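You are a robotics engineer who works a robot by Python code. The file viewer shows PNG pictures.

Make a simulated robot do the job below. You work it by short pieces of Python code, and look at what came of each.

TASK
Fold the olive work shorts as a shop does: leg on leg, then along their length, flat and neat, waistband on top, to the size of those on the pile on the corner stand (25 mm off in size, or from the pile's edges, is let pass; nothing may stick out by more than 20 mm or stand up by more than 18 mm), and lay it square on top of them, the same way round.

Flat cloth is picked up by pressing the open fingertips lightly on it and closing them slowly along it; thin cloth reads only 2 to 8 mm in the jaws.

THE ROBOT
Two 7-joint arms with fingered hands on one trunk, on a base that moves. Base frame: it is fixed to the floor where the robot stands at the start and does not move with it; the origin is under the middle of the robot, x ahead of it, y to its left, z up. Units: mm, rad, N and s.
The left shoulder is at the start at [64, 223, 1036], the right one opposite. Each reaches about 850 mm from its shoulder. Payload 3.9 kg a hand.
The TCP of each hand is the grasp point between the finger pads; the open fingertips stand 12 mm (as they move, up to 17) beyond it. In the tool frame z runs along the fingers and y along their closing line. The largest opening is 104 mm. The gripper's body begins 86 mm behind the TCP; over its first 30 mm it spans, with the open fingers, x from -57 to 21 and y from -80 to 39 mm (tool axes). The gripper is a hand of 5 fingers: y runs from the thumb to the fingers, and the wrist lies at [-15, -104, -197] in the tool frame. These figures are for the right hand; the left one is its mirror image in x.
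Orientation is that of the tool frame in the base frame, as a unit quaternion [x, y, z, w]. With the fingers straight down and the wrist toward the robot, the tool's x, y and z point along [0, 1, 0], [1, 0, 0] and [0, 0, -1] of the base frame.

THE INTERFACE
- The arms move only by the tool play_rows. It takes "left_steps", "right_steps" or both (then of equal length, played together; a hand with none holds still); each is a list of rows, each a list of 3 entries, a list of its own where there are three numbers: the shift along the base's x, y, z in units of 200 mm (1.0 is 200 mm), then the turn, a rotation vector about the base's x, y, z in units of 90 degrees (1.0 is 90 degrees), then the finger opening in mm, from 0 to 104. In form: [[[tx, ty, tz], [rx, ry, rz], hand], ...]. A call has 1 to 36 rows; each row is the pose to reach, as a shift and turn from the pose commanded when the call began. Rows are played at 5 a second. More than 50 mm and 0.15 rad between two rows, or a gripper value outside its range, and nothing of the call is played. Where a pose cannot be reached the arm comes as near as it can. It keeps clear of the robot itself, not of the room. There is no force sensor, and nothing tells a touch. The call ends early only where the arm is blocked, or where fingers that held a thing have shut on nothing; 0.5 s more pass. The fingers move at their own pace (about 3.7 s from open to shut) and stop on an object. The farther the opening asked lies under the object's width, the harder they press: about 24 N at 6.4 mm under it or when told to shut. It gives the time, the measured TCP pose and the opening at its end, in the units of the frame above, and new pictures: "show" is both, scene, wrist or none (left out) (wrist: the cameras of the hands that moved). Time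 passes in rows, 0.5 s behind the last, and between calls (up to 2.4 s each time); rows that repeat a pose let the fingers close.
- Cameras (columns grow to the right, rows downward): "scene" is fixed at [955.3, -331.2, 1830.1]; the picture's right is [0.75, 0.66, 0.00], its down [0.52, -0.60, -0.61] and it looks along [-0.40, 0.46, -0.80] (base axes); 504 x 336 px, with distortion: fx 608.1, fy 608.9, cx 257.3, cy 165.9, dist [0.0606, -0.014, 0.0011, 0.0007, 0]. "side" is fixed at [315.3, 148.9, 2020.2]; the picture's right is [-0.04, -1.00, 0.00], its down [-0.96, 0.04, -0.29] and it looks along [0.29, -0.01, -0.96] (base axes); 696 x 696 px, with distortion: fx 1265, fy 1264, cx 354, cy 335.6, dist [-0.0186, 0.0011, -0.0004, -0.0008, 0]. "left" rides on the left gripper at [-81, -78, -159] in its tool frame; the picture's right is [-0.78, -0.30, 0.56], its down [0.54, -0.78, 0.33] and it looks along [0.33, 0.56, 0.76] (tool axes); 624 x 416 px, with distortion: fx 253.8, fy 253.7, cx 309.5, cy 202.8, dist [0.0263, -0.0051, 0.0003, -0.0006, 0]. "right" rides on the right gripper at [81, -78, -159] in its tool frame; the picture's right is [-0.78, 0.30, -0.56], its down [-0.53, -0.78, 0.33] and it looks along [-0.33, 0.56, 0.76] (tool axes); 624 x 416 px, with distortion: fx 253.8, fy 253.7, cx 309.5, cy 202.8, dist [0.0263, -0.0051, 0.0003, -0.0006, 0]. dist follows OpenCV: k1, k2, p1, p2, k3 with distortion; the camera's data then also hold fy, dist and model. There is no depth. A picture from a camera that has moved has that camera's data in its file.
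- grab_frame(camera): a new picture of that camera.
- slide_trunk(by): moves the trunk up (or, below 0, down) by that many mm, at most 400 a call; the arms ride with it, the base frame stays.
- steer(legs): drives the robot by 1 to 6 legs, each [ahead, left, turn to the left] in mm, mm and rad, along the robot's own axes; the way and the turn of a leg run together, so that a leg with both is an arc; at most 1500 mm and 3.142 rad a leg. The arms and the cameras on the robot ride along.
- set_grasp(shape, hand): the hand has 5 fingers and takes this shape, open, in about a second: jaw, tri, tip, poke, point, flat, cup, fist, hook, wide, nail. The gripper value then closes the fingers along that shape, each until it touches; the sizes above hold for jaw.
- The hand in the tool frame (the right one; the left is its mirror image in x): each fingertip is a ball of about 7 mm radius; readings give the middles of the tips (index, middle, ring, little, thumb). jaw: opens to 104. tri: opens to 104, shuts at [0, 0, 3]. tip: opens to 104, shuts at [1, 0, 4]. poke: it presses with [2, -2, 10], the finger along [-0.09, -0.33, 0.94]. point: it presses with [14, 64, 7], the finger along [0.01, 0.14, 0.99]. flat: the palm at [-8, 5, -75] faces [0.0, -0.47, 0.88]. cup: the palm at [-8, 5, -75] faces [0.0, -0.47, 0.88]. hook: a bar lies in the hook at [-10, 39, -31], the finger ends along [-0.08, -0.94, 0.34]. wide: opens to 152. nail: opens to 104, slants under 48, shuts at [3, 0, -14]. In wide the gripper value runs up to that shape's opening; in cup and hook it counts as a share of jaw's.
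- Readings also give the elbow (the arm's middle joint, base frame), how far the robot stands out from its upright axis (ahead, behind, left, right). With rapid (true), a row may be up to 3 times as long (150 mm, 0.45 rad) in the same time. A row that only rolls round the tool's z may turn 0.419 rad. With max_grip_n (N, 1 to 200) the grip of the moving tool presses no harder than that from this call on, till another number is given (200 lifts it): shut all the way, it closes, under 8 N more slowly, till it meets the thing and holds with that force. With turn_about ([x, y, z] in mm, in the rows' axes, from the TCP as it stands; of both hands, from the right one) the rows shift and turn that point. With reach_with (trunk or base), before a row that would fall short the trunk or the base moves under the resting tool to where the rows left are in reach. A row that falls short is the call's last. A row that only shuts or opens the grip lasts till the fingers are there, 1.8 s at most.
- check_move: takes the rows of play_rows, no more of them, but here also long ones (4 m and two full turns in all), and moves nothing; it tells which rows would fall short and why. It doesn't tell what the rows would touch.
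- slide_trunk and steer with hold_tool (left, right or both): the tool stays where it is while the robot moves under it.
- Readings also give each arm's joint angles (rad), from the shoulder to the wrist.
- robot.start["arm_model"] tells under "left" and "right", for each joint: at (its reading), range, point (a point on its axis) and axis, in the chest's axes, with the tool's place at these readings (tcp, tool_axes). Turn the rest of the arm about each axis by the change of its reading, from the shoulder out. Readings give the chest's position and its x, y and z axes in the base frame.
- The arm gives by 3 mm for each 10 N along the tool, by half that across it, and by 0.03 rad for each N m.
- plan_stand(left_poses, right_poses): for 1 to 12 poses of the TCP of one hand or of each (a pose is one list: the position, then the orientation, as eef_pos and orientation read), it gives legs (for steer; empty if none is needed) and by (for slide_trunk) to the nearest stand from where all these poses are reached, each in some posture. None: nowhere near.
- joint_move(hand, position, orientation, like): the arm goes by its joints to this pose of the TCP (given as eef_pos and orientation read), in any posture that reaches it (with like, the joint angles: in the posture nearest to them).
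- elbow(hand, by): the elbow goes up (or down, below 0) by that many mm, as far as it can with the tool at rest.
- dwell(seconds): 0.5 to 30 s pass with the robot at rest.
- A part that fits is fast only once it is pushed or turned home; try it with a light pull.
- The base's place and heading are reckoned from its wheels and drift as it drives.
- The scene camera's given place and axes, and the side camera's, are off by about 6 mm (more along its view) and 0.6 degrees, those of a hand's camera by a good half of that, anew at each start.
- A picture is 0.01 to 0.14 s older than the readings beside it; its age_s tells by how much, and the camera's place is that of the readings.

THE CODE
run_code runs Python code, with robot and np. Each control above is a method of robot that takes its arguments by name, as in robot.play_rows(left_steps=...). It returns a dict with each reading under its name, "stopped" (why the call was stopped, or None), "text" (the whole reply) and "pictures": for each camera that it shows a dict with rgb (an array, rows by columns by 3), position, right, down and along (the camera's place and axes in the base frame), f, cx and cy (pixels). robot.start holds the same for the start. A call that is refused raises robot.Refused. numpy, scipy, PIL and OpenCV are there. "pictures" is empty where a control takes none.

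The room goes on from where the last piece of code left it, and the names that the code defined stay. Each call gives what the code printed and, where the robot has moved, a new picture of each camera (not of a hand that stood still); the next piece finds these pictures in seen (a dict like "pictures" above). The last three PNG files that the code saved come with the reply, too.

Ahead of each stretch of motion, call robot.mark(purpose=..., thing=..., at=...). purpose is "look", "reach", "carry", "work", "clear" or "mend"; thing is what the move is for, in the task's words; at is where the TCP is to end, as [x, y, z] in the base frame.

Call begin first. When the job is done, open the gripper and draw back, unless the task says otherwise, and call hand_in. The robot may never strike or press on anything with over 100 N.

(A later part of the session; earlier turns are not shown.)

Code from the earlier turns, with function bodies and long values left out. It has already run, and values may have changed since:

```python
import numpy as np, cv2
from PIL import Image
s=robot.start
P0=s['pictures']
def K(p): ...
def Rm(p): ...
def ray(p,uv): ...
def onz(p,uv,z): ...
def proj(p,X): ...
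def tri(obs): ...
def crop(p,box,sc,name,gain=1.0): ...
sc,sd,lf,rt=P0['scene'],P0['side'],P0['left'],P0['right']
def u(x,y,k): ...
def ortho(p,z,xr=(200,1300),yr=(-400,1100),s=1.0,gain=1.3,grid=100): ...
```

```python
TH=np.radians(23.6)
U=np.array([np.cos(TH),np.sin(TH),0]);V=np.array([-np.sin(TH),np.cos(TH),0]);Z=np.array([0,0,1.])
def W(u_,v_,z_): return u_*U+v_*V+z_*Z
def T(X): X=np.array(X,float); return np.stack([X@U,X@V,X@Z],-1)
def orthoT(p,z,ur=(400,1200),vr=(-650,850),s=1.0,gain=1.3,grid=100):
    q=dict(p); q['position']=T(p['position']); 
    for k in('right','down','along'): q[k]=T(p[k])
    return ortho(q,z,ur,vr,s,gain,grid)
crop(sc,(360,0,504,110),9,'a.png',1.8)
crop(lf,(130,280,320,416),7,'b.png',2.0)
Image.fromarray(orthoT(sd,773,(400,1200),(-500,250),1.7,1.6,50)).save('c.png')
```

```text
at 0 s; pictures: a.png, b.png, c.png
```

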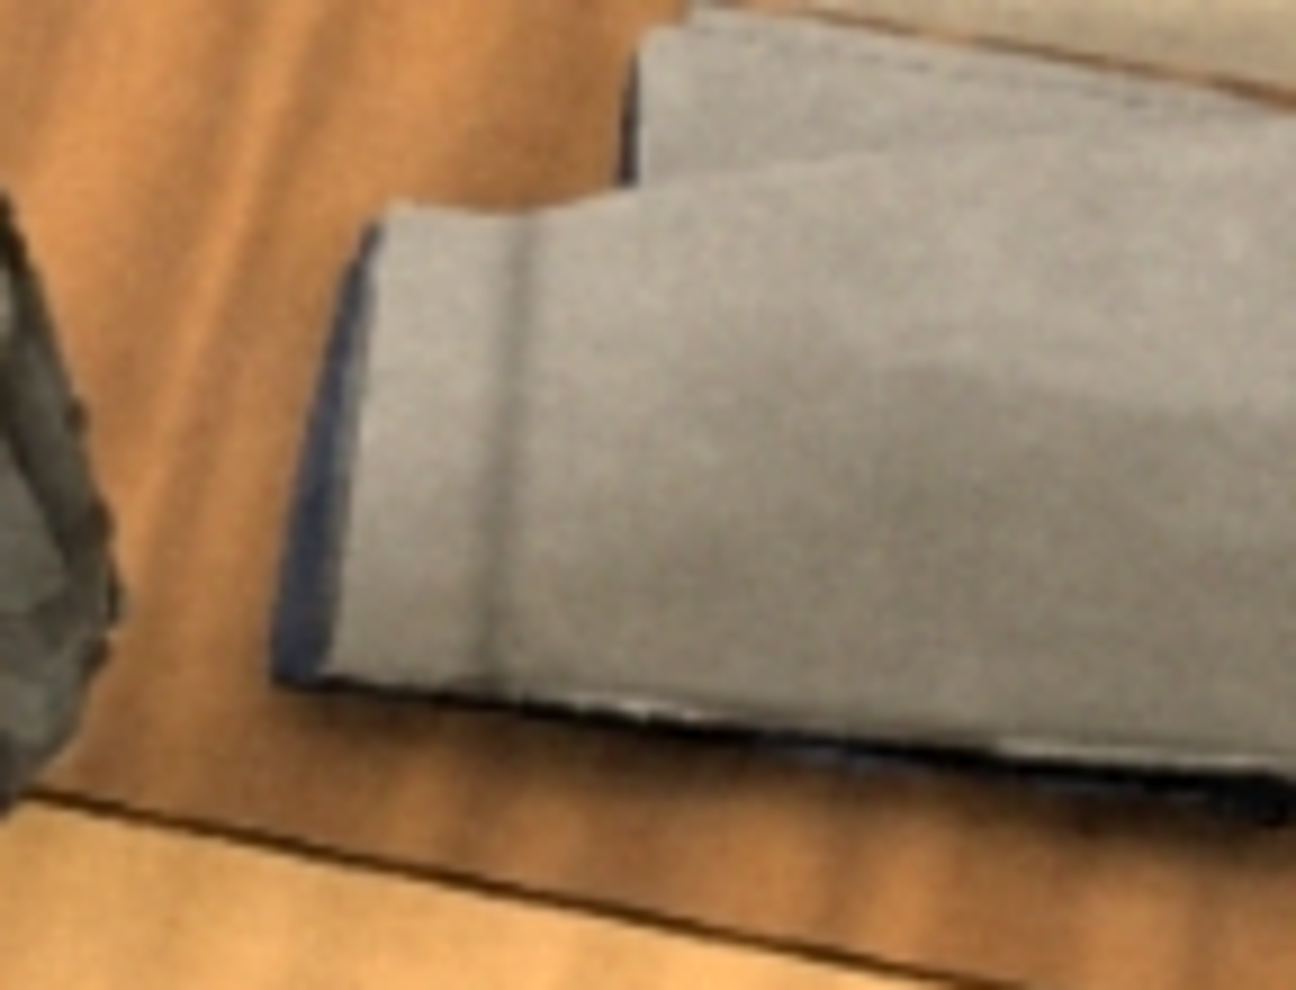

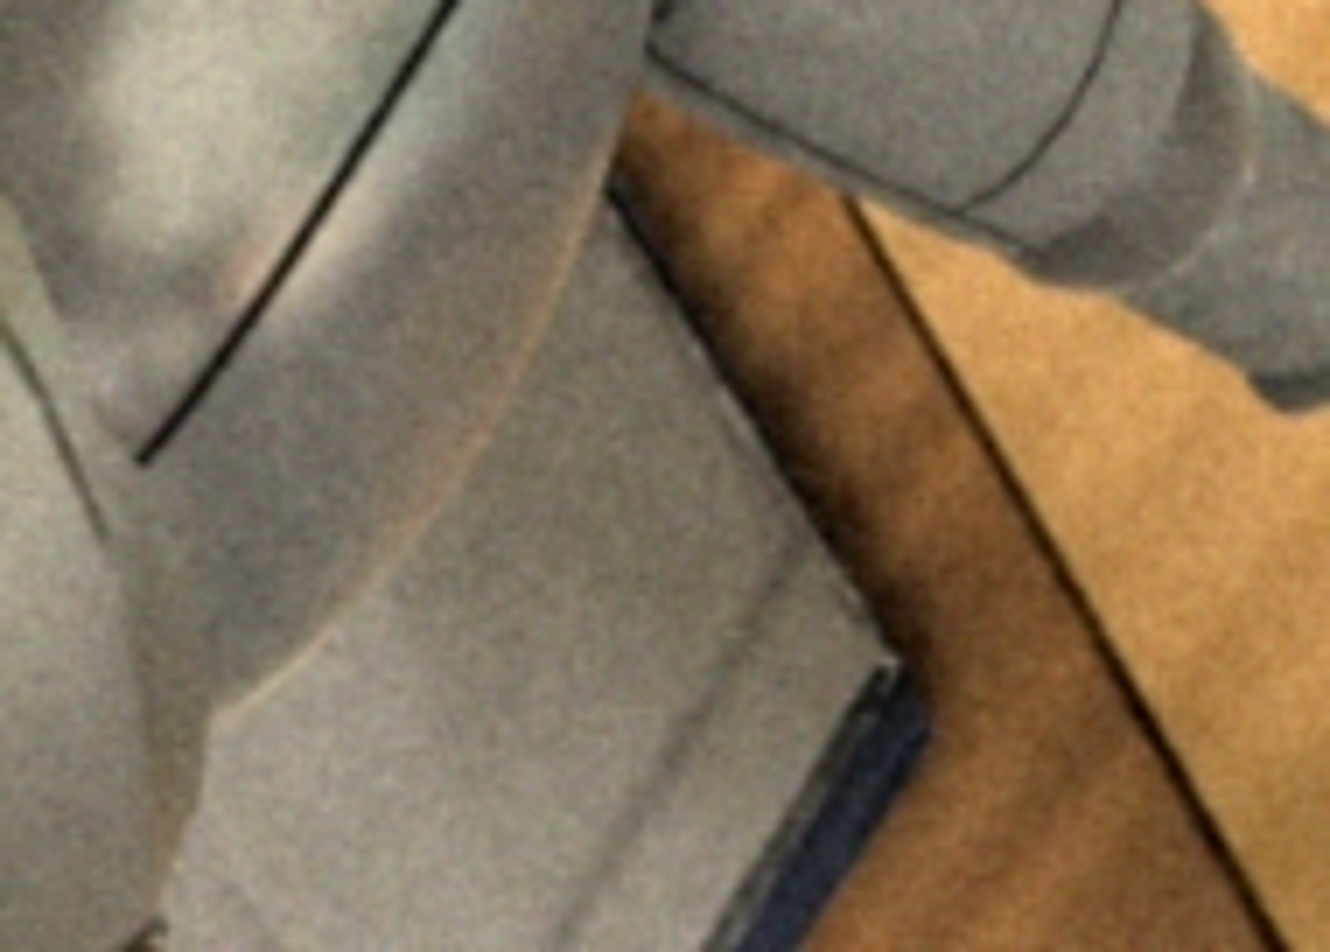

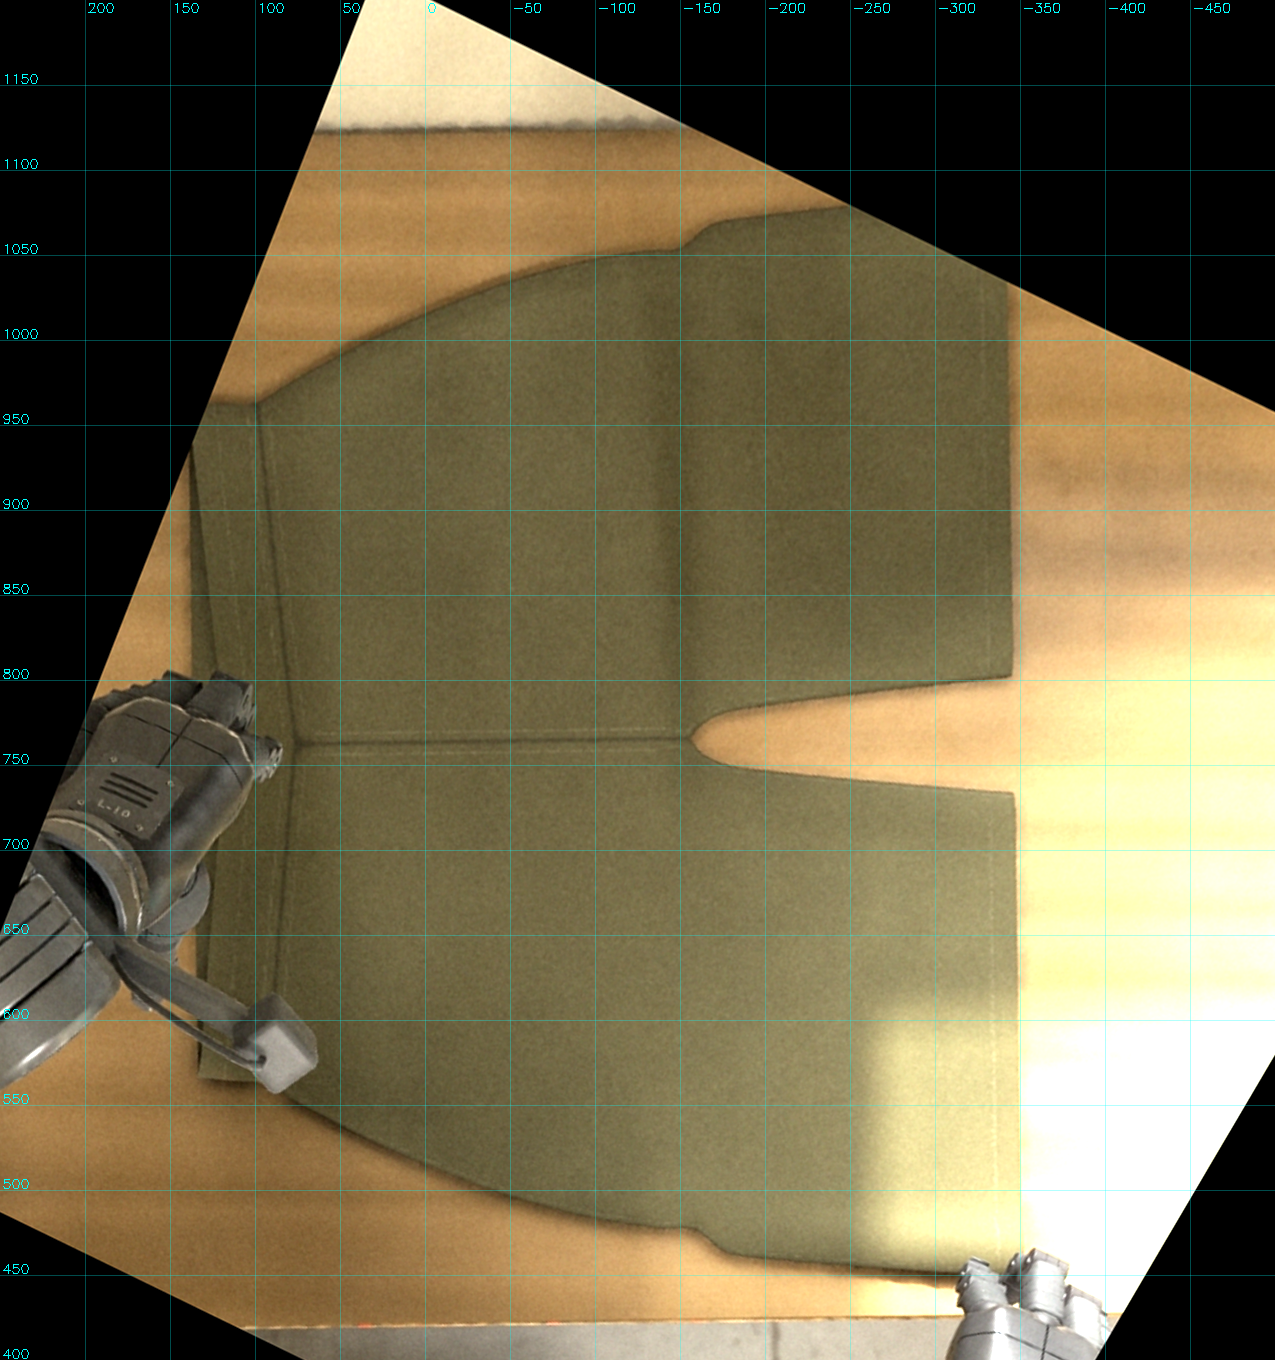

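```python
import time
np.set_printoptions(precision=1,suppress=True)
def onplane(p,uv,n,d0):
    d=ray(p,uv)[0];o=np.array(p['position'],float);n=np.array(n,float)
    return o+d*(d0-o@n)/(d@n)
print('stripe bottom',onplane(sc,u(70,412,3),[0,1,0],0),'stripe up',onplane(sc,u(45,335,3),[0,1,0],0))
print('chest bottom',onplane(sc,u(120,505,3),[0,1,0],0),onplane(sc,u(105,455,3),[0,1,0],0))
for z in (150,200,250,300,350):
    print(z,'pivots',onz(sc,u(470,705,3),z),onz(sc,u(207,945,3),z),'rim',onz(sc,[u(555,790,3),u(500,900,3),u(20,850,3),u(100,660,3)],z).tolist())
print('door bottom',T(onz(sc,[u(410,322,3),u(735,392,3)],0)))
print('table leg foot',T(onz(rt,[u(603,703,2.5),u(770,660,2.5)],0)))
print('pile corner',tri([(sc,u(360*9+325,672,9)),(lf,u(130*7+888,280*7+660,7))]))
print('pile seam',tri([(sc,u(360*9+487,665,9)),(lf,u(130*7+805,280*7+535,7))]))
print('navy corner',tri([(sc,u(360*9+272,678,9)),(lf,u(130*7+930,280*7+725,7))]))
print([m for m in dir(robot) if not m.startswith('_')])
```

```text
stripe bottom [-60.5   0.  734.8] stripe up [-36.6   0.  840.2]
chest bottom [-48.3   0.  625.9] [-29.8   0.  706.8]
150 pivots [ 51.6 211.5 150. ] [  57.4 -138.3  150. ] rim [[191.8043031338309, 199.77063095374803, 150.0], [237.50008508337646, 78.96299123867294, 150.0], [-163.6367995356154, -196.47957568848457, 150.0], [-289.0955215399772, -10.322357003469222, 150.0]]
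200 pivots [ 78.5 195.3 200. ] [  84.1 -144.1  200. ] rim [[214.5260368659351, 183.96887418469413, 200.0], [258.861906252254, 66.75648593426627, 200.0], [-130.3370911987422, -200.48887347764938, 200.0], [-252.0621449094201, -19.87171844018519, 200.0]]
250 pivots [105.4 179.2 250. ] [ 110.9 -149.8  250. ] rim [[237.24777059803955, 168.16711741564023, 250.0], [280.22372742113157, 54.54998062985965, 250.0], [-97.03738286186899, -204.49817126681415, 250.0], [-215.02876827886303, -29.421079876901217, 250.0]]
300 pivots [132.3 163.  300. ] [ 137.6 -155.6  300. ] rim [[259.96950433014376, 152.3653606465864, 300.0], [301.5855485900091, 42.343475325452914, 300.0], [-63.73767452499567, -208.50746905597896, 300.0], [-177.99539164830617, -38.97044131361719, 300.0]]
350 pivots [159.2 146.9 350. ] [ 164.3 -161.3  350. ] rim [[282.6912380622481, 136.5636038775325, 350.0], [322.9473697588867, 30.13697002104624, 350.0], [-30.43796618812246, -212.51676684514376, 350.0], [-140.96201501774908, -48.51980275033321, 350.0]]
door bottom [[-239.6  779.7    0. ]
 [ 220.   795.    -0. ]]
table leg foot [[ 461.  -557.6    0. ]
 [ 562.  -947.7    0. ]]
pile corner (array([493.9, 711.2, 771.7]), [0.4, 0.4])
pile seam (array([532. , 725. , 786.4]), [2.0, 2.0])
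navy corner (array([475.9, 717.9, 752.4]), [1.0, 1.0])
['Refused', 'start']
at 0 s; pictures: none, as the robot has not moved
```

```python
from scipy.spatial.transform import Rotation as R
for z in (600,700,750,800,850,900,950):
    print(z,onz(sc,u(25,572,3),z),onz(sc,u(0,522,3),z),onz(sc,u(318,305,3),z))
Image.fromarray(np.clip(sc['rgb'][:, :230]*1.8,0,255).astype(np.uint8)).resize((920,1344),Image.BICUBIC).save('a.png')
R0=R.from_matrix(np.array([[0,1,0],[1,0,0],[0,0,-1.]]).T)
def ori(yaw=0,pitch=0,roll=0):
    # yaw (deg, rel. to table, + left); pitch: fingers tilt toward tool +y (about tool x); roll: about closing line (tool y), + fingers tilt toward tool +x
    return R.from_euler('z',TH+np.radians(yaw))*R0*R.from_euler('x',-np.radians(pitch))*R.from_euler('y',np.radians(roll))
def pose(p,r): return list(map(float,W(*p)))+list(map(float,r.as_quat()))
for name,L,Rr in [('pick',[pose((950,115,782),ori())],[pose((1075,-325,782),ori())]),
   ('pick+place',[pose((950,115,782),ori()),pose((580,115,790),ori(0,40))],[pose((1075,-325,782),ori()),pose((460,-325,790),ori(0,40))]),
   ('pick tilt',[pose((950,115,782),ori(0,15))],[pose((1075,-325,782),ori(0,15))]),
   ]:
    try:
        r=robot.plan_stand(left_poses=L,right_poses=Rr); print(name,r['text'])
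    except Exception as e: print(name,e)
```

```text
600 [-71.2 -84.8 600. ] [-129.4  -68.4  600. ] [-123.1  265.9  600. ]
700 [  12.3 -104.8  700. ] [-41.2 -89.8 700. ] [-35.4 217.4 700. ]
750 [  54.  -114.9  750. ] [   2.9 -100.5  750. ] [  8.4 193.1 750. ]
800 [  95.7 -124.9  800. ] [  47.  -111.1  800. ] [ 52.2 168.8 800. ]
850 [ 137.4 -134.9  850. ] [  91.  -121.8  850. ] [ 96.1 144.5 850. ]
900 [ 179.2 -144.9  900. ] [ 135.1 -132.5  900. ] [139.9 120.3 900. ]
950 [ 220.9 -154.9  950. ] [ 179.2 -143.2  950. ] [183.7  96.  950. ]
pick legs: [[375.0, 0.0, 0.0], [0.0, 0.0, 0.524]]
by: 0.0
pick+place legs: [[450.0, 150.0, 0.0], [0.0, 0.0, 0.524]]
by: 200.0
pick tilt legs: [[375.0, 0.0, 0.0], [0.0, 0.0, 0.524]]
by: 0.0
at 0 s; pictures: scene, side, a.png
```

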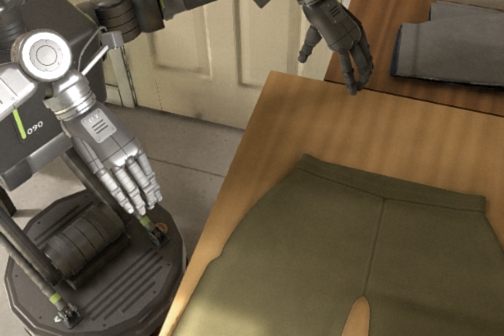

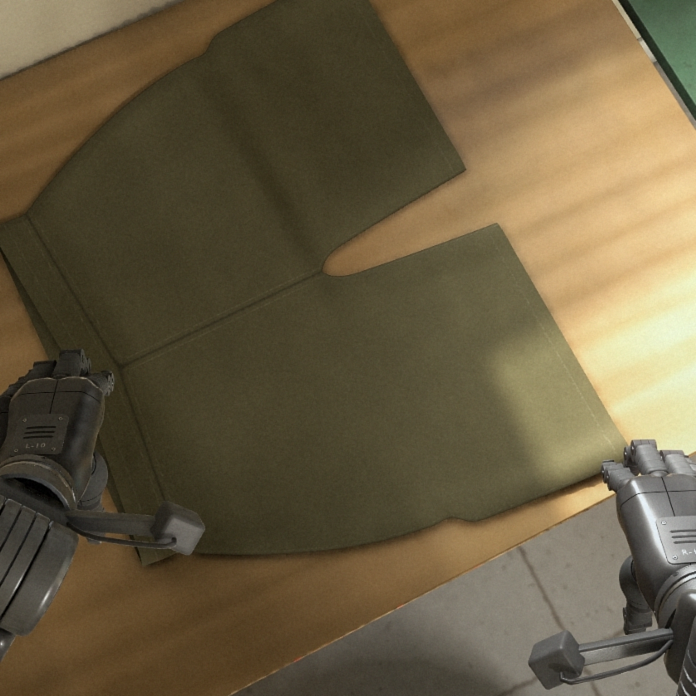

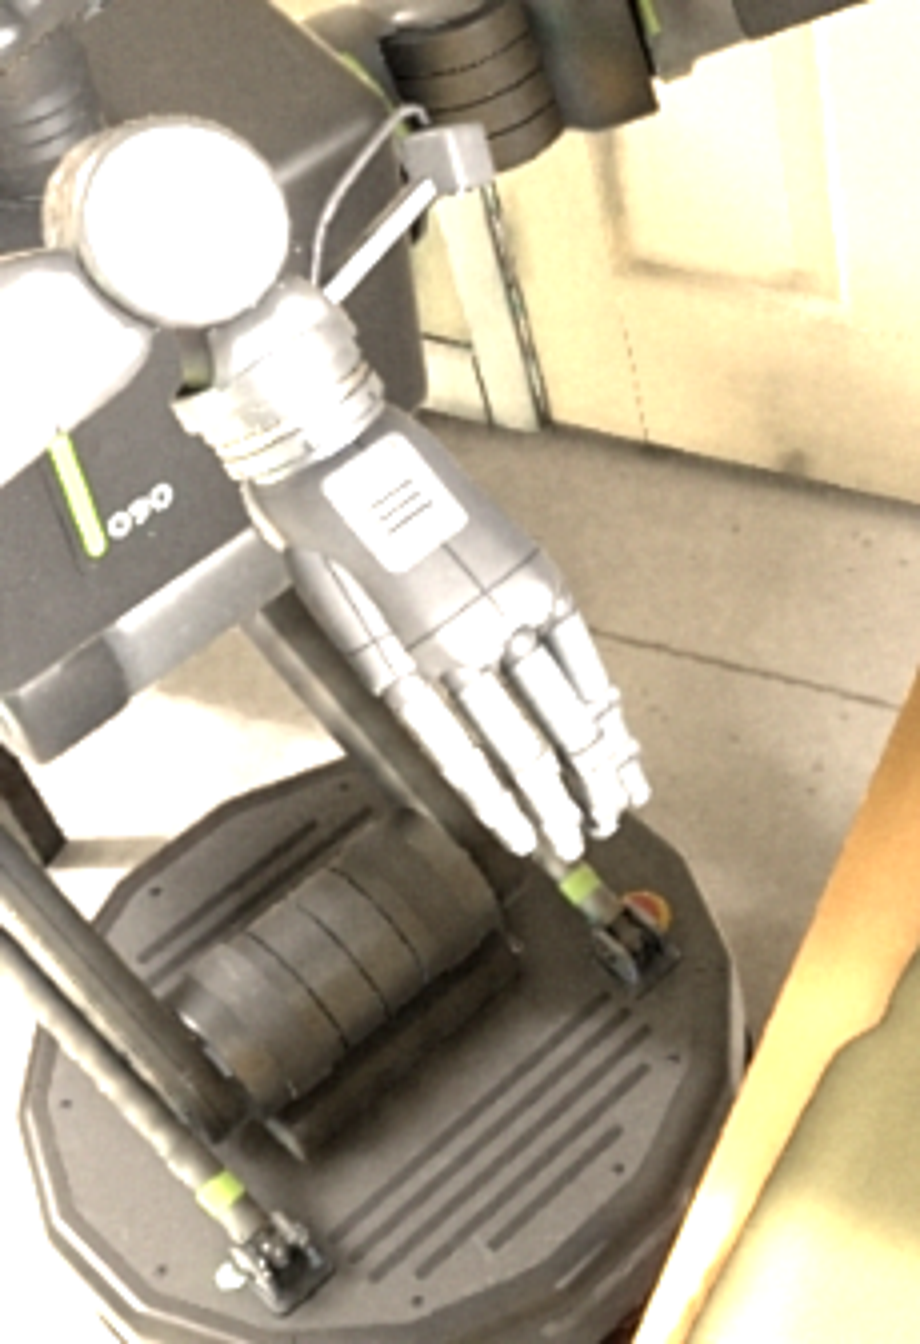

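```python
from scipy.optimize import least_squares
AM=robot.start['arm_model']
CH0=np.array(s['chest position']); CA0=np.array(s['chest axes']).T
def fk(hand,q):
    m=AM[hand]; Rr=np.eye(3); t=np.zeros(3); pts=[]
    for i in range(7):
        a=np.array(m['axis'][i]);a=a/np.linalg.norm(a);p=np.array(m['point'][i])
        pts.append(Rr@p+t)
        Ri=R.from_rotvec(a*(q[i]-m['at'][i])).as_matrix()
        t=t+Rr@(p-Ri@p); Rr=Rr@Ri
    return Rr@np.array(m['tcp'])+t, Rr@np.array(m['tool_axes']).T, pts
p,Rr_,pts=fk('left',AM['left']['at'])
print(CH0+CA0@p, CH0+p, s['left_eef_pos'])
print(CH0+CA0@pts[3],s['left_elbow'], CH0+CA0@pts[1])
```

```text
[ 521.1  339.7 1076.8] [ 505.6  339.6 1170. ] [523.1, 341.0, 1074.8]
[ 230.   501.4 1085.3] [230.0, 501.0, 1085.0] [  63.5  223.  1035.4]
at 0 s; pictures: none, as the robot has not moved
```

```python
def chest(bu,bv,hd,dz=0,dx=0):
    Rz=R.from_euler('z',TH+np.radians(hd)).as_matrix()
    return W(bu,bv,0)+Rz@(CH0+np.array([3+dx,1,dz])), Rz@CA0
def ik(hand,pos,rot,ch,q0=None,tries=1):
    c,A=ch; pl=A.T@(np.array(pos)-c); Rl=A.T@rot.as_matrix()
    lo,hi=np.array(AM[hand]['range']).T; lo=lo+.04;hi=hi-.04
    best=None
    rng=np.random.default_rng(0)
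    for k in range(tries):
        qs=np.clip(np.array(AM[hand]['at'] if q0 is None else q0),lo+1e-3,hi-1e-3)
        if k: qs=rng.uniform(lo,hi)
        def f(q):
            p,Rq,_=fk(hand,q)
            return np.r_[p-pl,200*R.from_matrix(Rq@Rl.T).as_rotvec(),1.0*(q-qs)]
        r=least_squares(f,qs,bounds=(lo,hi),max_nfev=40)
        e=np.linalg.norm(r.fun[:6])
        if best is None or e<best[0]: best=(e,r.x)
        if e<1: break
    e,q=best
    _,_,pts=fk(hand,q)
    return e,q,T(c+A@pts[3]),T(c+A@pts[5])
def test(hand,seq,q=None):
    for (p,o,st) in seq:
        e,q,el,wr=ik(hand,W(*p),ori(*o),chest(*st),q)
        print(hand,np.round(p),o,st,'err %.1f'%e,np.round(q,2).tolist(),'elbow',el.round(),'wrist',wr.round())
    return q
S1=(300,-90,6);S2=(-20,-90,0)
for hand,L,v_ in(('left',180,112),('right',298,-315)):
    seq=[((768+L-100,v_,950),(0,0),S1),((768+L,v_,785),(0,0),S1)]
    for a,st in((30,S1),(60,S1),(90,S1),(90,S2),(120,S2),(150,S2),(180,S2)):
        seq.append(((768+L*np.cos(np.radians(a)),v_,790+.92*L*np.sin(np.radians(a))),(0,min(35,a/3)),st))
    test(hand,seq)
```

```text
left [848 112 950] (0, 0) (300, -90, 6) err 0.0 [1.78, 0.7, -1.24, 1.83, 1.13, -1.54, 0.96] elbow [ 582.  364. 1047.] wrist [ 743.  127. 1147.]
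left [948 112 785] (0, 0) (300, -90, 6) err 0.0 [1.53, 0.54, -1.38, 1.42, 0.9, -1.15, 0.85] elbow [610. 320. 974.] wrist [843. 127. 982.]
left [924. 112. 873.] (0, 10.0) (300, -90, 6) err 0.0 [1.61, 0.66, -1.33, 1.71, 0.81, -1.24, 0.98] elbow [ 590.  352. 1000.] wrist [ 787.  127. 1049.]
left [858. 112. 933.] (0, 20.0) (300, -90, 6) err 0.0 [1.64, 0.81, -1.27, 2.08, 0.71, -1.37, 1.14] elbow [ 556.  388. 1013.] wrist [ 692.  127. 1083.]
left [768. 112. 956.] (0, 30.0) (300, -90, 6) err 4.7 [1.7, 0.97, -1.32, 2.47, 0.58, -1.48, 1.36] elbow [ 516.  418. 1029.] wrist [ 584.  127. 1077.]
left [768. 112. 956.] (0, 30.0) (-20, -90, 0) err 0.0 [1.72, 0.58, -1.37, 1.25, 0.63, -0.86, 0.94] elbow [ 332.  296. 1028.] wrist [ 579.  127. 1074.]
left [678. 112. 933.] (0, 35) (-20, -90, 0) err 0.0 [1.59, 0.8, -1.34, 1.76, 0.36, -1.02, 1.21] elbow [285. 357. 998.] wrist [ 479.  127. 1035.]
left [612. 112. 873.] (0, 35) (-20, -90, 0) err 0.0 [1.43, 0.92, -1.37, 2.01, 0.16, -1.1, 1.37] elbow [251. 383. 970.] wrist [413. 127. 974.]
left [588. 112. 790.] (0, 35) (-20, -90, 0) err 0.0 [1.24, 0.92, -1.43, 2.01, -0.1, -1.08, 1.53] elbow [233. 384. 933.] wrist [389. 127. 892.]
right [ 966 -315  950] (0, 0) (300, -90, 6) err 0.0 [2.06, 0.87, -1.67, 1.51, -1.83, 1.24, -2.35] elbow [ 629. -519. 1100.] wrist [ 861. -330. 1147.]
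right [1066 -315  785] (0, 0) (300, -90, 6) err 0.0 [1.73, 0.61, -1.71, 0.98, -1.87, 0.87, -2.52] elbow [ 685. -446. 1024.] wrist [ 961. -330.  982.]
right [1026. -315.  927.] (0, 10.0) (300, -90, 6) err 0.0 [1.95, 0.83, -1.66, 1.42, -2.03, 1.03, -2.31] elbow [ 644. -507. 1079.] wrist [ 889. -330. 1103.]
right [ 917. -315. 1027.] (0, 20.0) (300, -90, 6) err 0.0 [2.13, 1.08, -1.56, 1.94, -2.12, 1.26, -2.11] elbow [ 578. -565. 1098.] wrist [ 751. -330. 1177.]
right [ 768. -315. 1064.] (0, 30.0) (300, -90, 6) err 2.9 [2.29, 1.33, -1.42, 2.47, -2.06, 1.5, -1.92] elbow [ 505. -607. 1088.] wrist [ 582. -331. 1186.]
right [ 768. -315. 1064.] (0, 30.0) (-20, -90, 0) err 0.0 [2.01, 0.58, -1.54, 1.14, -2.18, 0.86, -2.36] elbow [ 323. -474. 1107.] wrist [ 579. -330. 1183.]
right [ 619. -315. 1027.] (0, 35) (-20, -90, 0) err 0.0 [1.94, 0.97, -1.49, 1.96, -2.5, 1.11, -1.94] elbow [ 245. -571. 1074.] wrist [ 420. -330. 1129.]
right [ 510. -315.  927.] (0, 35) (-20, -90, 0) err 1.1 [1.52, 1.17, -1.33, 2.4, -2.82, 1.26, -1.77] elbow [ 189. -606. 1006.] wrist [ 312. -330. 1030.]
right [ 470. -315.  790.] (0, 35) (-20, -90, 0) err 29.2 [0.08, 0.35, 0.07, 2.37, -2.82, 1.0, -2.96] elbow [  32. -424.  727.] wrist [ 277. -370.  897.]
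at 0 s; pictures: none, as the robot has not moved
```

```python
def ik(hand,pos,rot,ch,q0=None,tries=1):
    c,A=ch; pl=A.T@(np.array(pos)-c); Rl=A.T@rot.as_matrix()
    lo,hi=np.array(AM[hand]['range']).T; mid=(lo+hi)/2; half=(hi-lo)/2; lo=lo+.04;hi=hi-.04
    qs=np.clip(np.array(AM[hand]['at'] if q0 is None else q0),lo+1e-3,hi-1e-3)
    def f(q):
        p,Rq,_=fk(hand,q)
        return np.r_[p-pl,200*R.from_matrix(Rq@Rl.T).as_rotvec(),1.0*(q-qs),3*((q-mid)/half)**6]
    r=least_squares(f,qs,bounds=(lo,hi),max_nfev=60)
    e=np.linalg.norm(r.fun[:6]);q=r.x
    _,_,pts=fk(hand,q)
    return e,q,T(c+A@pts[3]),T(c+A@pts[5])
S1=(290,-90,6);S2=(-40,-90,0)
for hand,L,v_,sg in(('left',180,112,1),('right',298,-315,-1)):
    seq=[((768+L-100,v_,950),(sg*15,0),S1),((768+L,v_,785),(sg*15,0),S1)]
    for a,st in((30,S1),(60,S1),(80,S1),(80,S2),(120,S2),(150,S2),(180,S2)):
        seq.append(((768+L*np.cos(np.radians(a)),v_,790+.92*L*np.sin(np.radians(a))),(round(sg*(15-35*a/180)),round(min(35,a/3))),st))
    test(hand,seq)
print('fold2')
S3=(150,-190,35)
for hand,u_,yw in(('left',590,50),('right',745,90)):
    seq=[((u_,115,900),(yw,0),S3),((u_,115,785),(yw,0),S3)]
    for a in(45,90,135,180):
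        seq.append(((u_,-150+265*np.cos(np.radians(a)),790+.92*265*np.sin(np.radians(a))),(yw,round(min(30,a/4))),S3))
    test(hand,seq)
```

```text
left [848 112 950] (15, 0) (290, -90, 6) err 0.0 [2.01, 0.65, -1.55, 1.78, 1.18, -1.52, 1.28] elbow [ 576.  349. 1104.] wrist [ 743.  100. 1147.]
left [948 112 785] (15, 0) (290, -90, 6) err 0.0 [1.69, 0.47, -1.63, 1.36, 0.93, -1.18, 1.21] elbow [ 618.  300. 1014.] wrist [843.  99. 982.]
left [924. 112. 873.] (9, 10) (290, -90, 6) err 0.0 [1.79, 0.61, -1.58, 1.66, 0.84, -1.24, 1.23] elbow [ 593.  339. 1045.] wrist [ 786.  105. 1049.]
left [858. 112. 933.] (3, 20) (290, -90, 6) err 0.0 [1.86, 0.8, -1.54, 2.05, 0.74, -1.3, 1.31] elbow [ 549.  385. 1061.] wrist [ 692.  118. 1083.]
left [799. 112. 953.] (-1, 27) (290, -90, 6) err 0.0 [1.88, 0.94, -1.52, 2.32, 0.64, -1.32, 1.38] elbow [ 512.  414. 1061.] wrist [ 617.  130. 1081.]
left [799. 112. 953.] (-1, 27) (-40, -90, 0) err 0.0 [1.79, 0.39, -1.46, 0.83, 0.9, -0.7, 0.69] elbow [ 337.  241. 1048.] wrist [ 617.  130. 1081.]
left [678. 112. 933.] (-8, 35) (-40, -90, 0) err 0.0 [1.59, 0.81, -1.33, 1.65, 0.48, -0.8, 1.04] elbow [263. 359. 999.] wrist [ 483.  155. 1035.]
left [612. 112. 873.] (-14, 35) (-40, -90, 0) err 0.0 [1.41, 0.98, -1.31, 1.89, 0.33, -0.71, 1.14] elbow [215. 395. 972.] wrist [423. 175. 974.]
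left [588. 112. 790.] (-20, 35) (-40, -90, 0) err 0.0 [1.17, 1.01, -1.27, 1.85, 0.1, -0.5, 1.22] elbow [189. 401. 934.] wrist [406. 194. 892.]
right [ 966 -315  950] (-15, 0) (290, -90, 6) err 0.0 [2.09, 0.79, -1.73, 1.47, -1.91, 1.35, -2.07] elbow [ 633. -498. 1111.] wrist [ 861. -302. 1147.]
right [1066 -315  785] (-15, 0) (290, -90, 6) err 0.0 [1.75, 0.53, -1.76, 0.9, -1.97, 0.97, -2.21] elbow [ 686. -421. 1028.] wrist [ 961. -302.  982.]
right [1026. -315.  927.] (-9, 10) (290, -90, 6) err 0.0 [2.0, 0.76, -1.74, 1.37, -2.07, 1.09, -2.12] elbow [ 645. -488. 1091.] wrist [ 888. -308. 1103.]
right [ 917. -315. 1027.] (-3, 20) (290, -90, 6) err 0.0 [2.19, 1.04, -1.65, 1.91, -2.13, 1.26, -2.05] elbow [ 573. -558. 1110.] wrist [ 751. -321. 1177.]
right [ 820. -315. 1060.] (1, 27) (290, -90, 6) err 0.0 [2.25, 1.25, -1.52, 2.28, -2.12, 1.37, -2.0] elbow [ 518. -595. 1095.] wrist [ 637. -333. 1188.]
right [ 820. -315. 1060.] (1, 27) (-40, -90, 0) err 1.2 [2.01, 0.18, -1.6, 0.31, -1.67, 0.7, -2.96] elbow [ 342. -352. 1115.] wrist [ 636. -333. 1187.]
right [ 619. -315. 1027.] (8, 35) (-40, -90, 0) err 0.0 [1.94, 0.99, -1.51, 1.85, -2.4, 0.88, -2.1] elbow [ 220. -574. 1073.] wrist [ 424. -358. 1129.]
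right [ 510. -315.  927.] (14, 35) (-40, -90, 0) err 0.1 [1.26, 1.24, -1.04, 2.28, -2.65, 0.87, -2.07] elbow [ 139. -616.  986.] wrist [ 321. -378. 1029.]
right [ 470. -315.  790.] (20, 35) (-40, -90, 0) err 0.1 [0.18, 0.89, -0.21, 2.24, -2.73, 0.65, -2.65] elbow [  44. -563.  825.] wrist [ 288. -397.  892.]
fold2
left [590 115 900] (50, 0) (150, -190, 35) err 0.0 [2.06, 0.24, -1.72, 1.73, 1.21, -1.56, 1.76] elbow [ 297.  257. 1127.] wrist [ 511.   45. 1097.]
left [590 115 785] (50, 0) (150, -190, 35) err 0.0 [1.86, 0.21, -1.86, 1.73, 0.99, -1.46, 1.89] elbow [ 312.  258. 1063.] wrist [511.  45. 982.]
left [590.  37. 962.] (50, 11) (150, -190, 35) err 0.0 [2.35, 0.0, -1.81, 1.75, 1.34, -1.57, 1.98] elbow [ 312.  173. 1215.] wrist [ 488.  -60. 1136.]
left [ 590. -150. 1034.] (50, 22) (150, -190, 35) err 32.5 [2.54, -0.36, -1.57, 1.55, 1.42, -1.74, 2.06] elbow [ 328.   44. 1245.] wrist [ 448. -228. 1188.]
left [ 590. -337.  962.] (50, 30) (150, -190, 35) err 170.9 [2.6, -0.36, -1.57, 1.74, 1.39, -1.33, 2.27] elbow [ 316.   35. 1259.] wrist [ 397. -238. 1158.]
left [ 590. -415.  790.] (50, 30) (150, -190, 35) err 191.0 [0.09, -0.36, -1.57, 1.57, -1.32, -1.23, 1.43] elbow [129. -96. 738.] wrist [ 302. -329.  824.]
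right [745 115 900] (90, 0) (150, -190, 35) err 51.9 [2.01, 0.55, -1.8, 1.46, -1.57, 0.81, -2.96] elbow [ 651. -300. 1103.] wrist [ 696.   -1. 1086.]
right [745 115 785] (90, 0) (150, -190, 35) err 43.8 [1.96, 0.48, -2.1, 1.43, -1.57, 0.49, -2.96] elbow [ 651. -278. 1085.] wrist [703.  -0. 974.]
right [745.  37. 962.] (90, 11) (150, -190, 35) err 52.4 [2.07, 0.86, -1.7, 1.73, -1.57, 0.78, -2.96] elbow [ 646. -400. 1102.] wrist [ 694. -102. 1127.]
right [ 745. -150. 1034.] (90, 22) (150, -190, 35) err 87.7 [1.25, 1.17, -0.37, 2.0, -1.57, 1.32, -2.96] elbow [ 607. -505.  985.] wrist [ 671. -290. 1190.]
right [ 745. -337.  962.] (90, 30) (150, -190, 35) err 153.9 [0.67, 0.85, 0.76, 2.0, -1.46, 1.97, -2.96] elbow [ 566. -481.  859.] wrist [ 661. -474. 1147.]
right [ 745. -415.  790.] (90, 30) (150, -190, 35) err 0.0 [-0.34, 1.99, -0.71, 1.32, -2.47, -1.42, -2.49] elbow [ 567. -540. 1134.] wrist [ 760. -604.  909.]
at 0 s; pictures: none, as the robot has not moved
```

```python
ST=dict(s)
LOG=[]
def upd(r,tag=''):
    global ST
    ST=r; LOG.append((tag,r))
    b=r['robot x, y, heading']
    print(tag,'stopped:',r['stopped'],'t',r['time_s'],'base',T([b[0],b[1],0])[:2],'hd %.1f'%np.degrees(b[2]-TH))
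    for h in('left','right'):
        print('  ',h,T(r[h+'_eef_pos']),'open',r[h+'_opening'],'q',r[h+'_joint angles'],'elbow',T(r[h+'_elbow']).round())
    return r
def leg_to(bu,bv,hd):
    x,y,h=ST['robot x, y, heading']; tgt=W(bu,bv,0); th=TH+np.radians(hd)-h
    d=R.from_euler('z',-h).apply(tgt-np.array([x,y,0]))[:2]
    if abs(th)<1e-4: return [float(d[0]),float(d[1]),0.]
    M=np.array([[np.sin(th),-(1-np.cos(th))],[1-np.cos(th),np.sin(th)]])/th
    a=np.linalg.solve(M,d); return [float(a[0]),float(a[1]),float(th)]
robot.mark(purpose='reach',thing='far leg of the olive work shorts',at=W(1066,-315,785).round().tolist())
lg=leg_to(285,-90,5);print(lg)
r=upd(robot.steer(legs=[lg]),'drive1')
print(r['text'])
```

```text
[302.08279714952107, -42.50406225522371, 0.5021641660703783]
drive1 stopped: None t 2.7 base [290.8 -89.3] hd 6.3
   left [ 774.3  306.2 1073.8] open 103.7 q [1.995, 1.066, -1.093, 1.7, 1.395, -1.71, 0.581] elbow [ 465.  434. 1085.]
   right [ 727.8  -94.7 1084.2] open 103.7 q [2.393, 0.501, -1.431, 1.923, -1.532, 1.7, -1.714] elbow [ 628. -418. 1214.]
time_s: 2.7
left_eef_pos: [586.9, 590.6, 1073.8]
left_orientation: [0.5, 0.866, -0.004, 0.001]
left_opening: 103.7
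left_shape: jaw
left_fingertips: [[-5.8, 57.8, 3.2], [11.3, 59.0, 3.7], [28.1, 60.0, -0.3], [43.3, 57.1, -18.3], [-0.5, -59.0, 2.1]]
left_joint angles: [1.995, 1.066, -1.093, 1.7, 1.395, -1.71, 0.581]
left_elbow: [252.0, 584.0, 1085.0]
right_eef_pos: [704.8, 204.6, 1084.2]
right_orientation: [0.502, 0.865, -0.002, -0.001]
right_opening: 103.7
right_shape: jaw
right_fingertips: [[5.7, 58.0, 2.9], [-11.0, 58.8, 4.1], [-27.6, 59.1, 0.0], [-42.0, 57.4, -19.2], [0.0, -59.1, 2.0]]
right_joint angles: [2.393, 0.501, -1.431, 1.923, -1.532, 1.7, -1.714]
right_elbow: [743.0, -131.0, 1214.0]
trunk travel left (down, up): [-162.0, 230.0]
robot x, y, heading: [302.2, 34.6, 0.522]
stands out: [600.0, 430.0, 580.0, 430.0]
chest position: [323.9, 49.1, 1042.3]
chest axes: [[0.8525, 0.4871, -0.1896], [-0.4963, 0.8682, -0.0011], [0.164, 0.0951, 0.9819]]
at 3 s; pictures: scene, right, left, side
```

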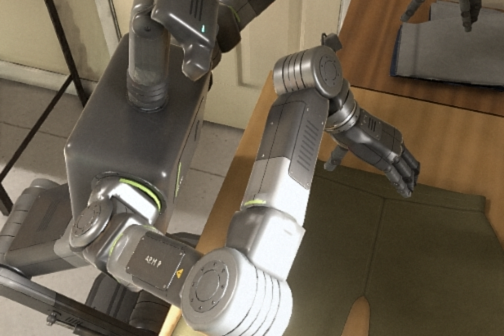

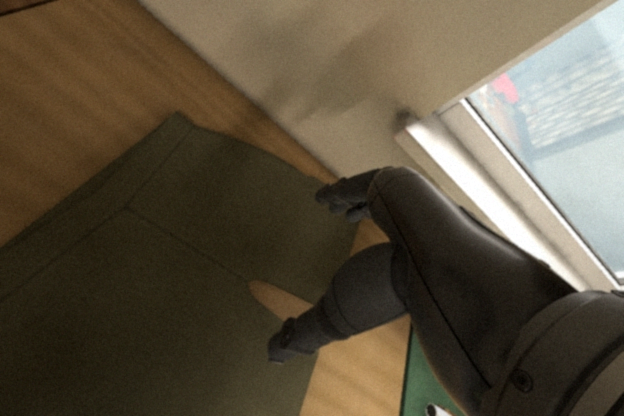

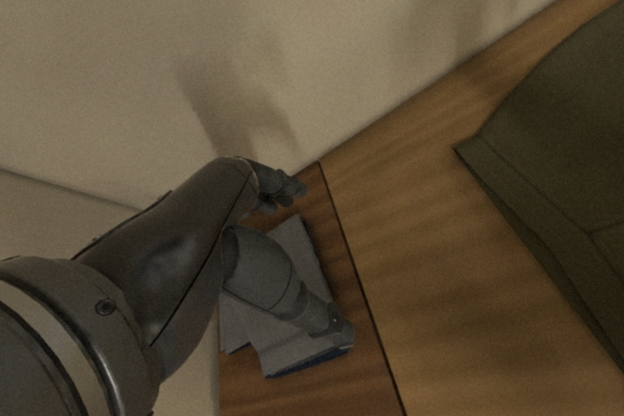

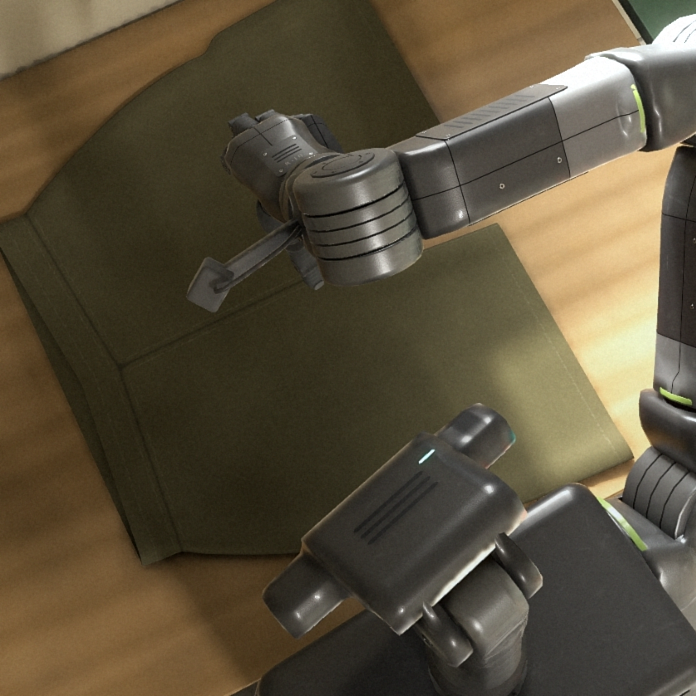

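```python
P1=dict(seen)
crop(P1['right'],(300,40,624,320),4,'a.png',1.6)
crop(P1['left'],(190,150,400,416),5,'b.png',2.2)
Image.fromarray(orthoT(P1['left'],775,(500,1200),(0,850),1.6,2.0,50)).save('c.png')
```

```text
at 3 s; pictures: a.png, b.png, c.png
```

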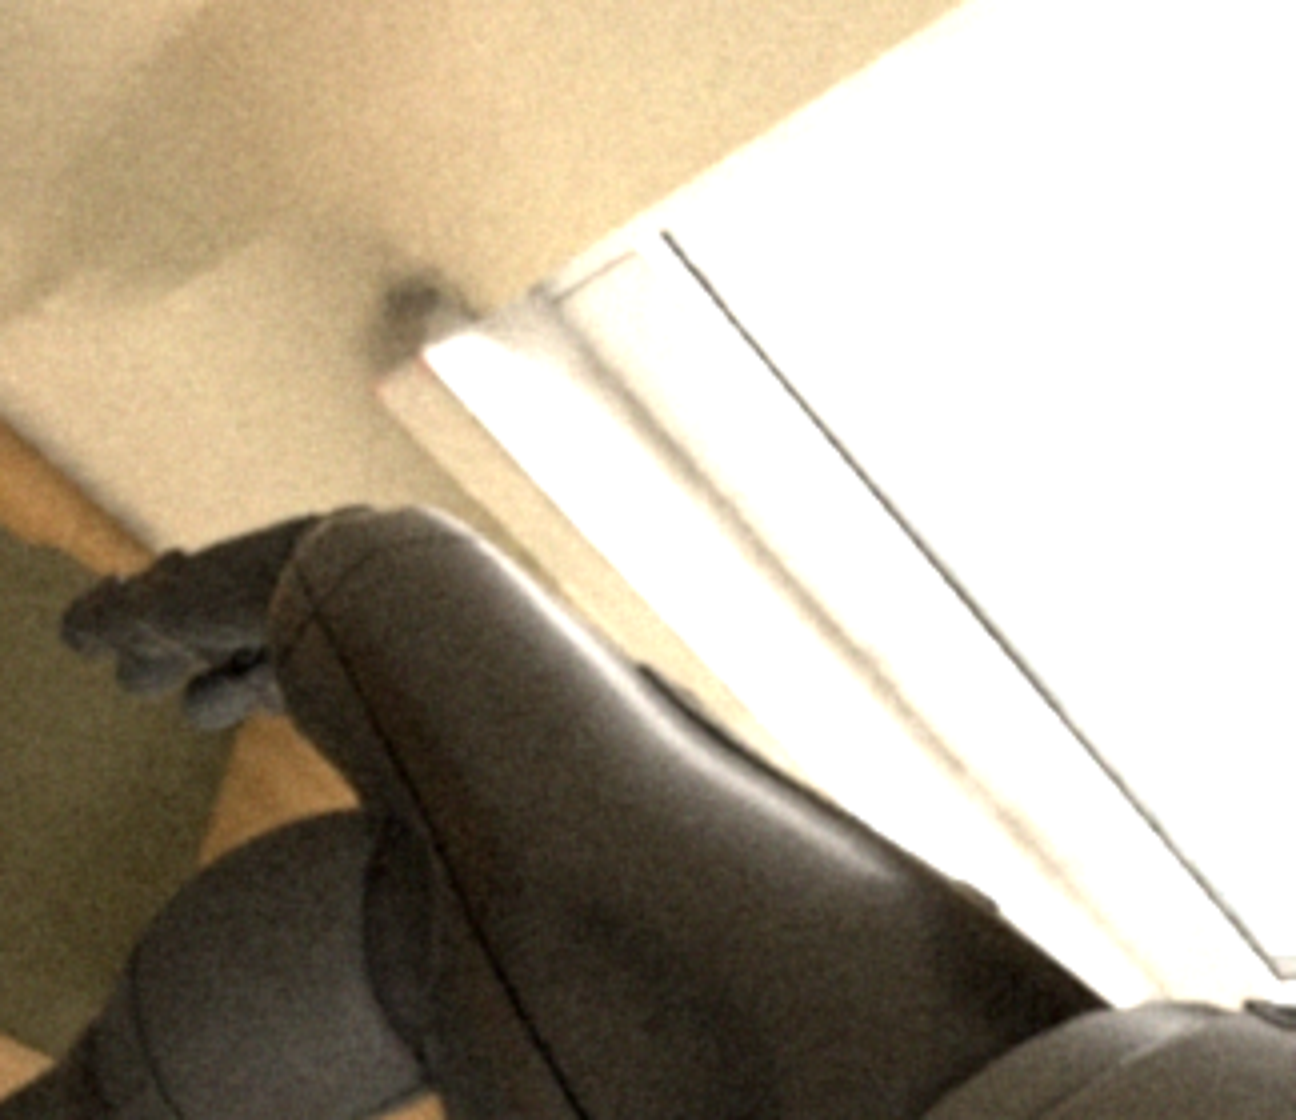

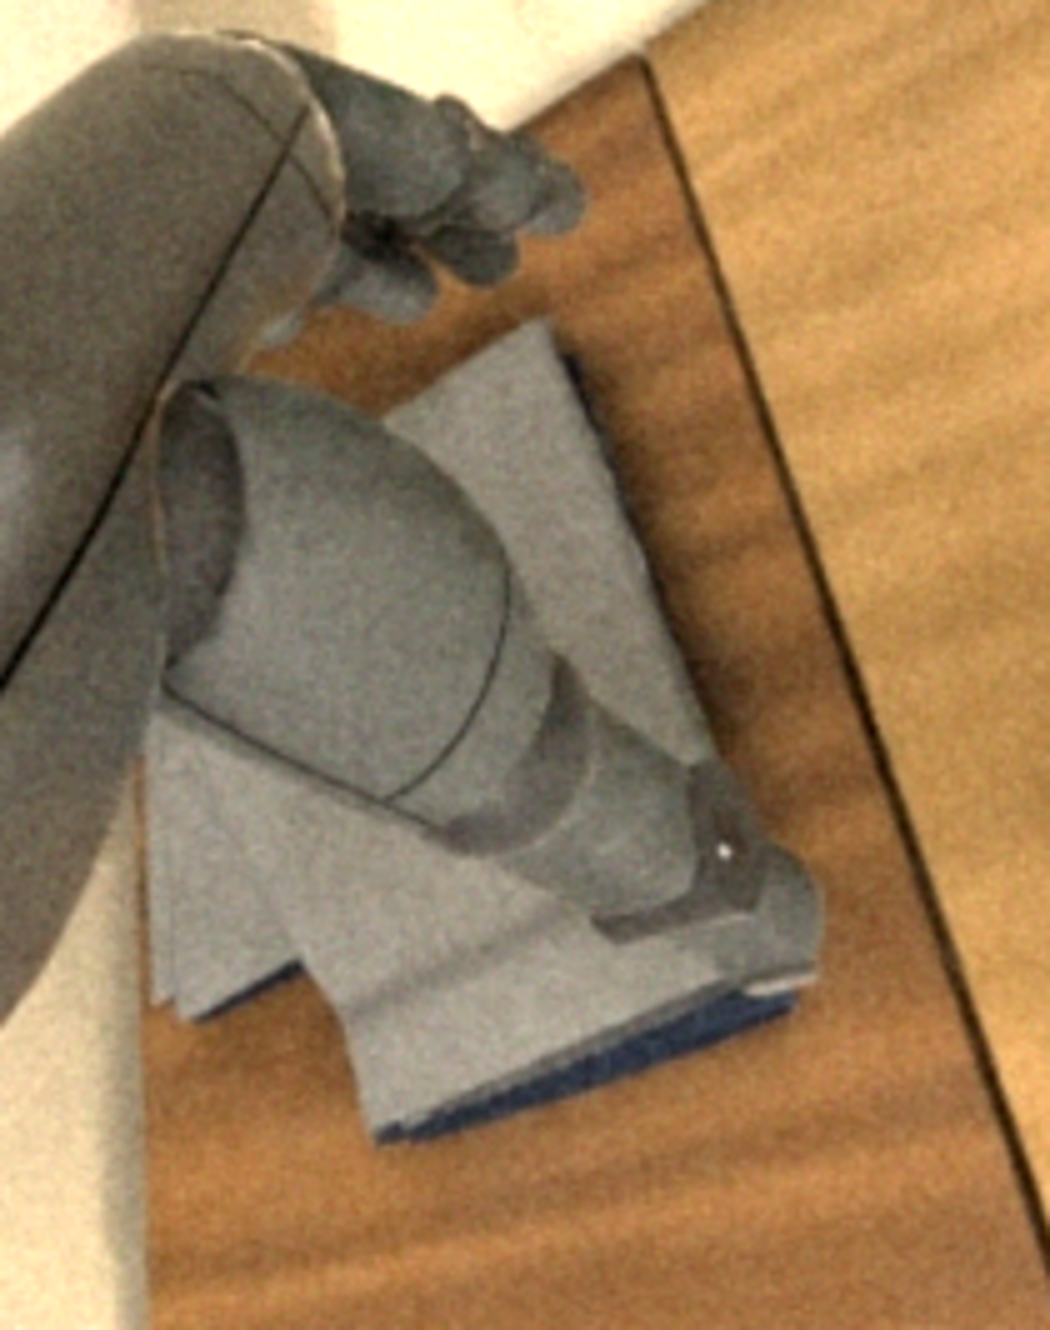

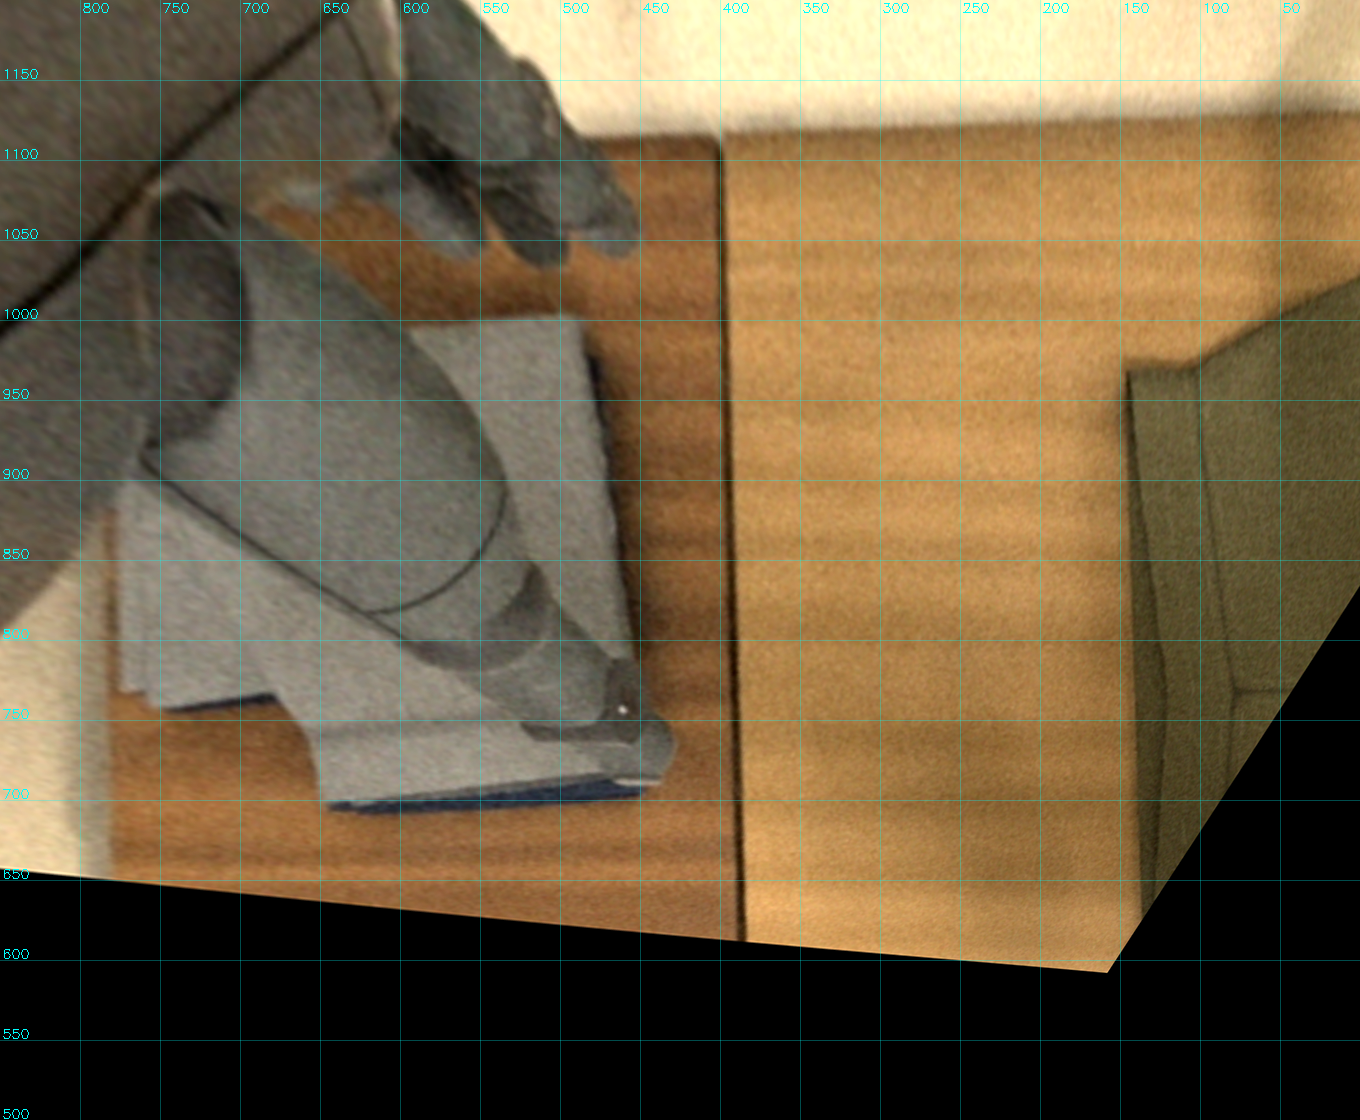

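```python
X,e=tri([(lf,u(700,36,2.5)),(P1['right'],u(300*4+376,40*4+388,4))]);print('sill low corner',T(X),e)
for uu in (1080,1100,1120):
    print(uu,T(onplane(P1['right'],u(300*4+424,40*4+355,4),U,uu)),T(onplane(P1['right'],u(300*4+376,40*4+388,4),U,uu)),T(onplane(rt,u(1405,375,2.5),U,uu)))
print('sill wall contact',T(onplane(P1['right'],u(300*4+438,40*4+295,4),U,1137)))
crop(P1['scene'],(0,0,252,336),4,'a.png',1.6)
Image.fromarray(orthoT(P1['right'],773,(500,1200),(-500,350),1.6,2.4,50)).save('b.png')
Image.fromarray(orthoT(rt,773,(400,1200),(-620,200),1.6,1.8,50)).save('c.png')
```

```text
sill low corner [1176.6 -221.3  952.4] [13.5, 13.5]
1080 [1080.  -196.6 1030.2] [1080.  -197.3 1002.6] [ 1080.  -1947.9  1031.1]
1100 [1100.  -204.6 1020.4] [1100.  -205.3  991.5] [ 1100.  -1997.1  1025.4]
1120 [1120.  -212.5 1010.7] [1120.  -213.2  980.5] [ 1120.  -2046.4  1019.6]
sill wall contact [1137.  -196.7 1027.4]
at 3 s; pictures: a.png, b.png, c.png
```

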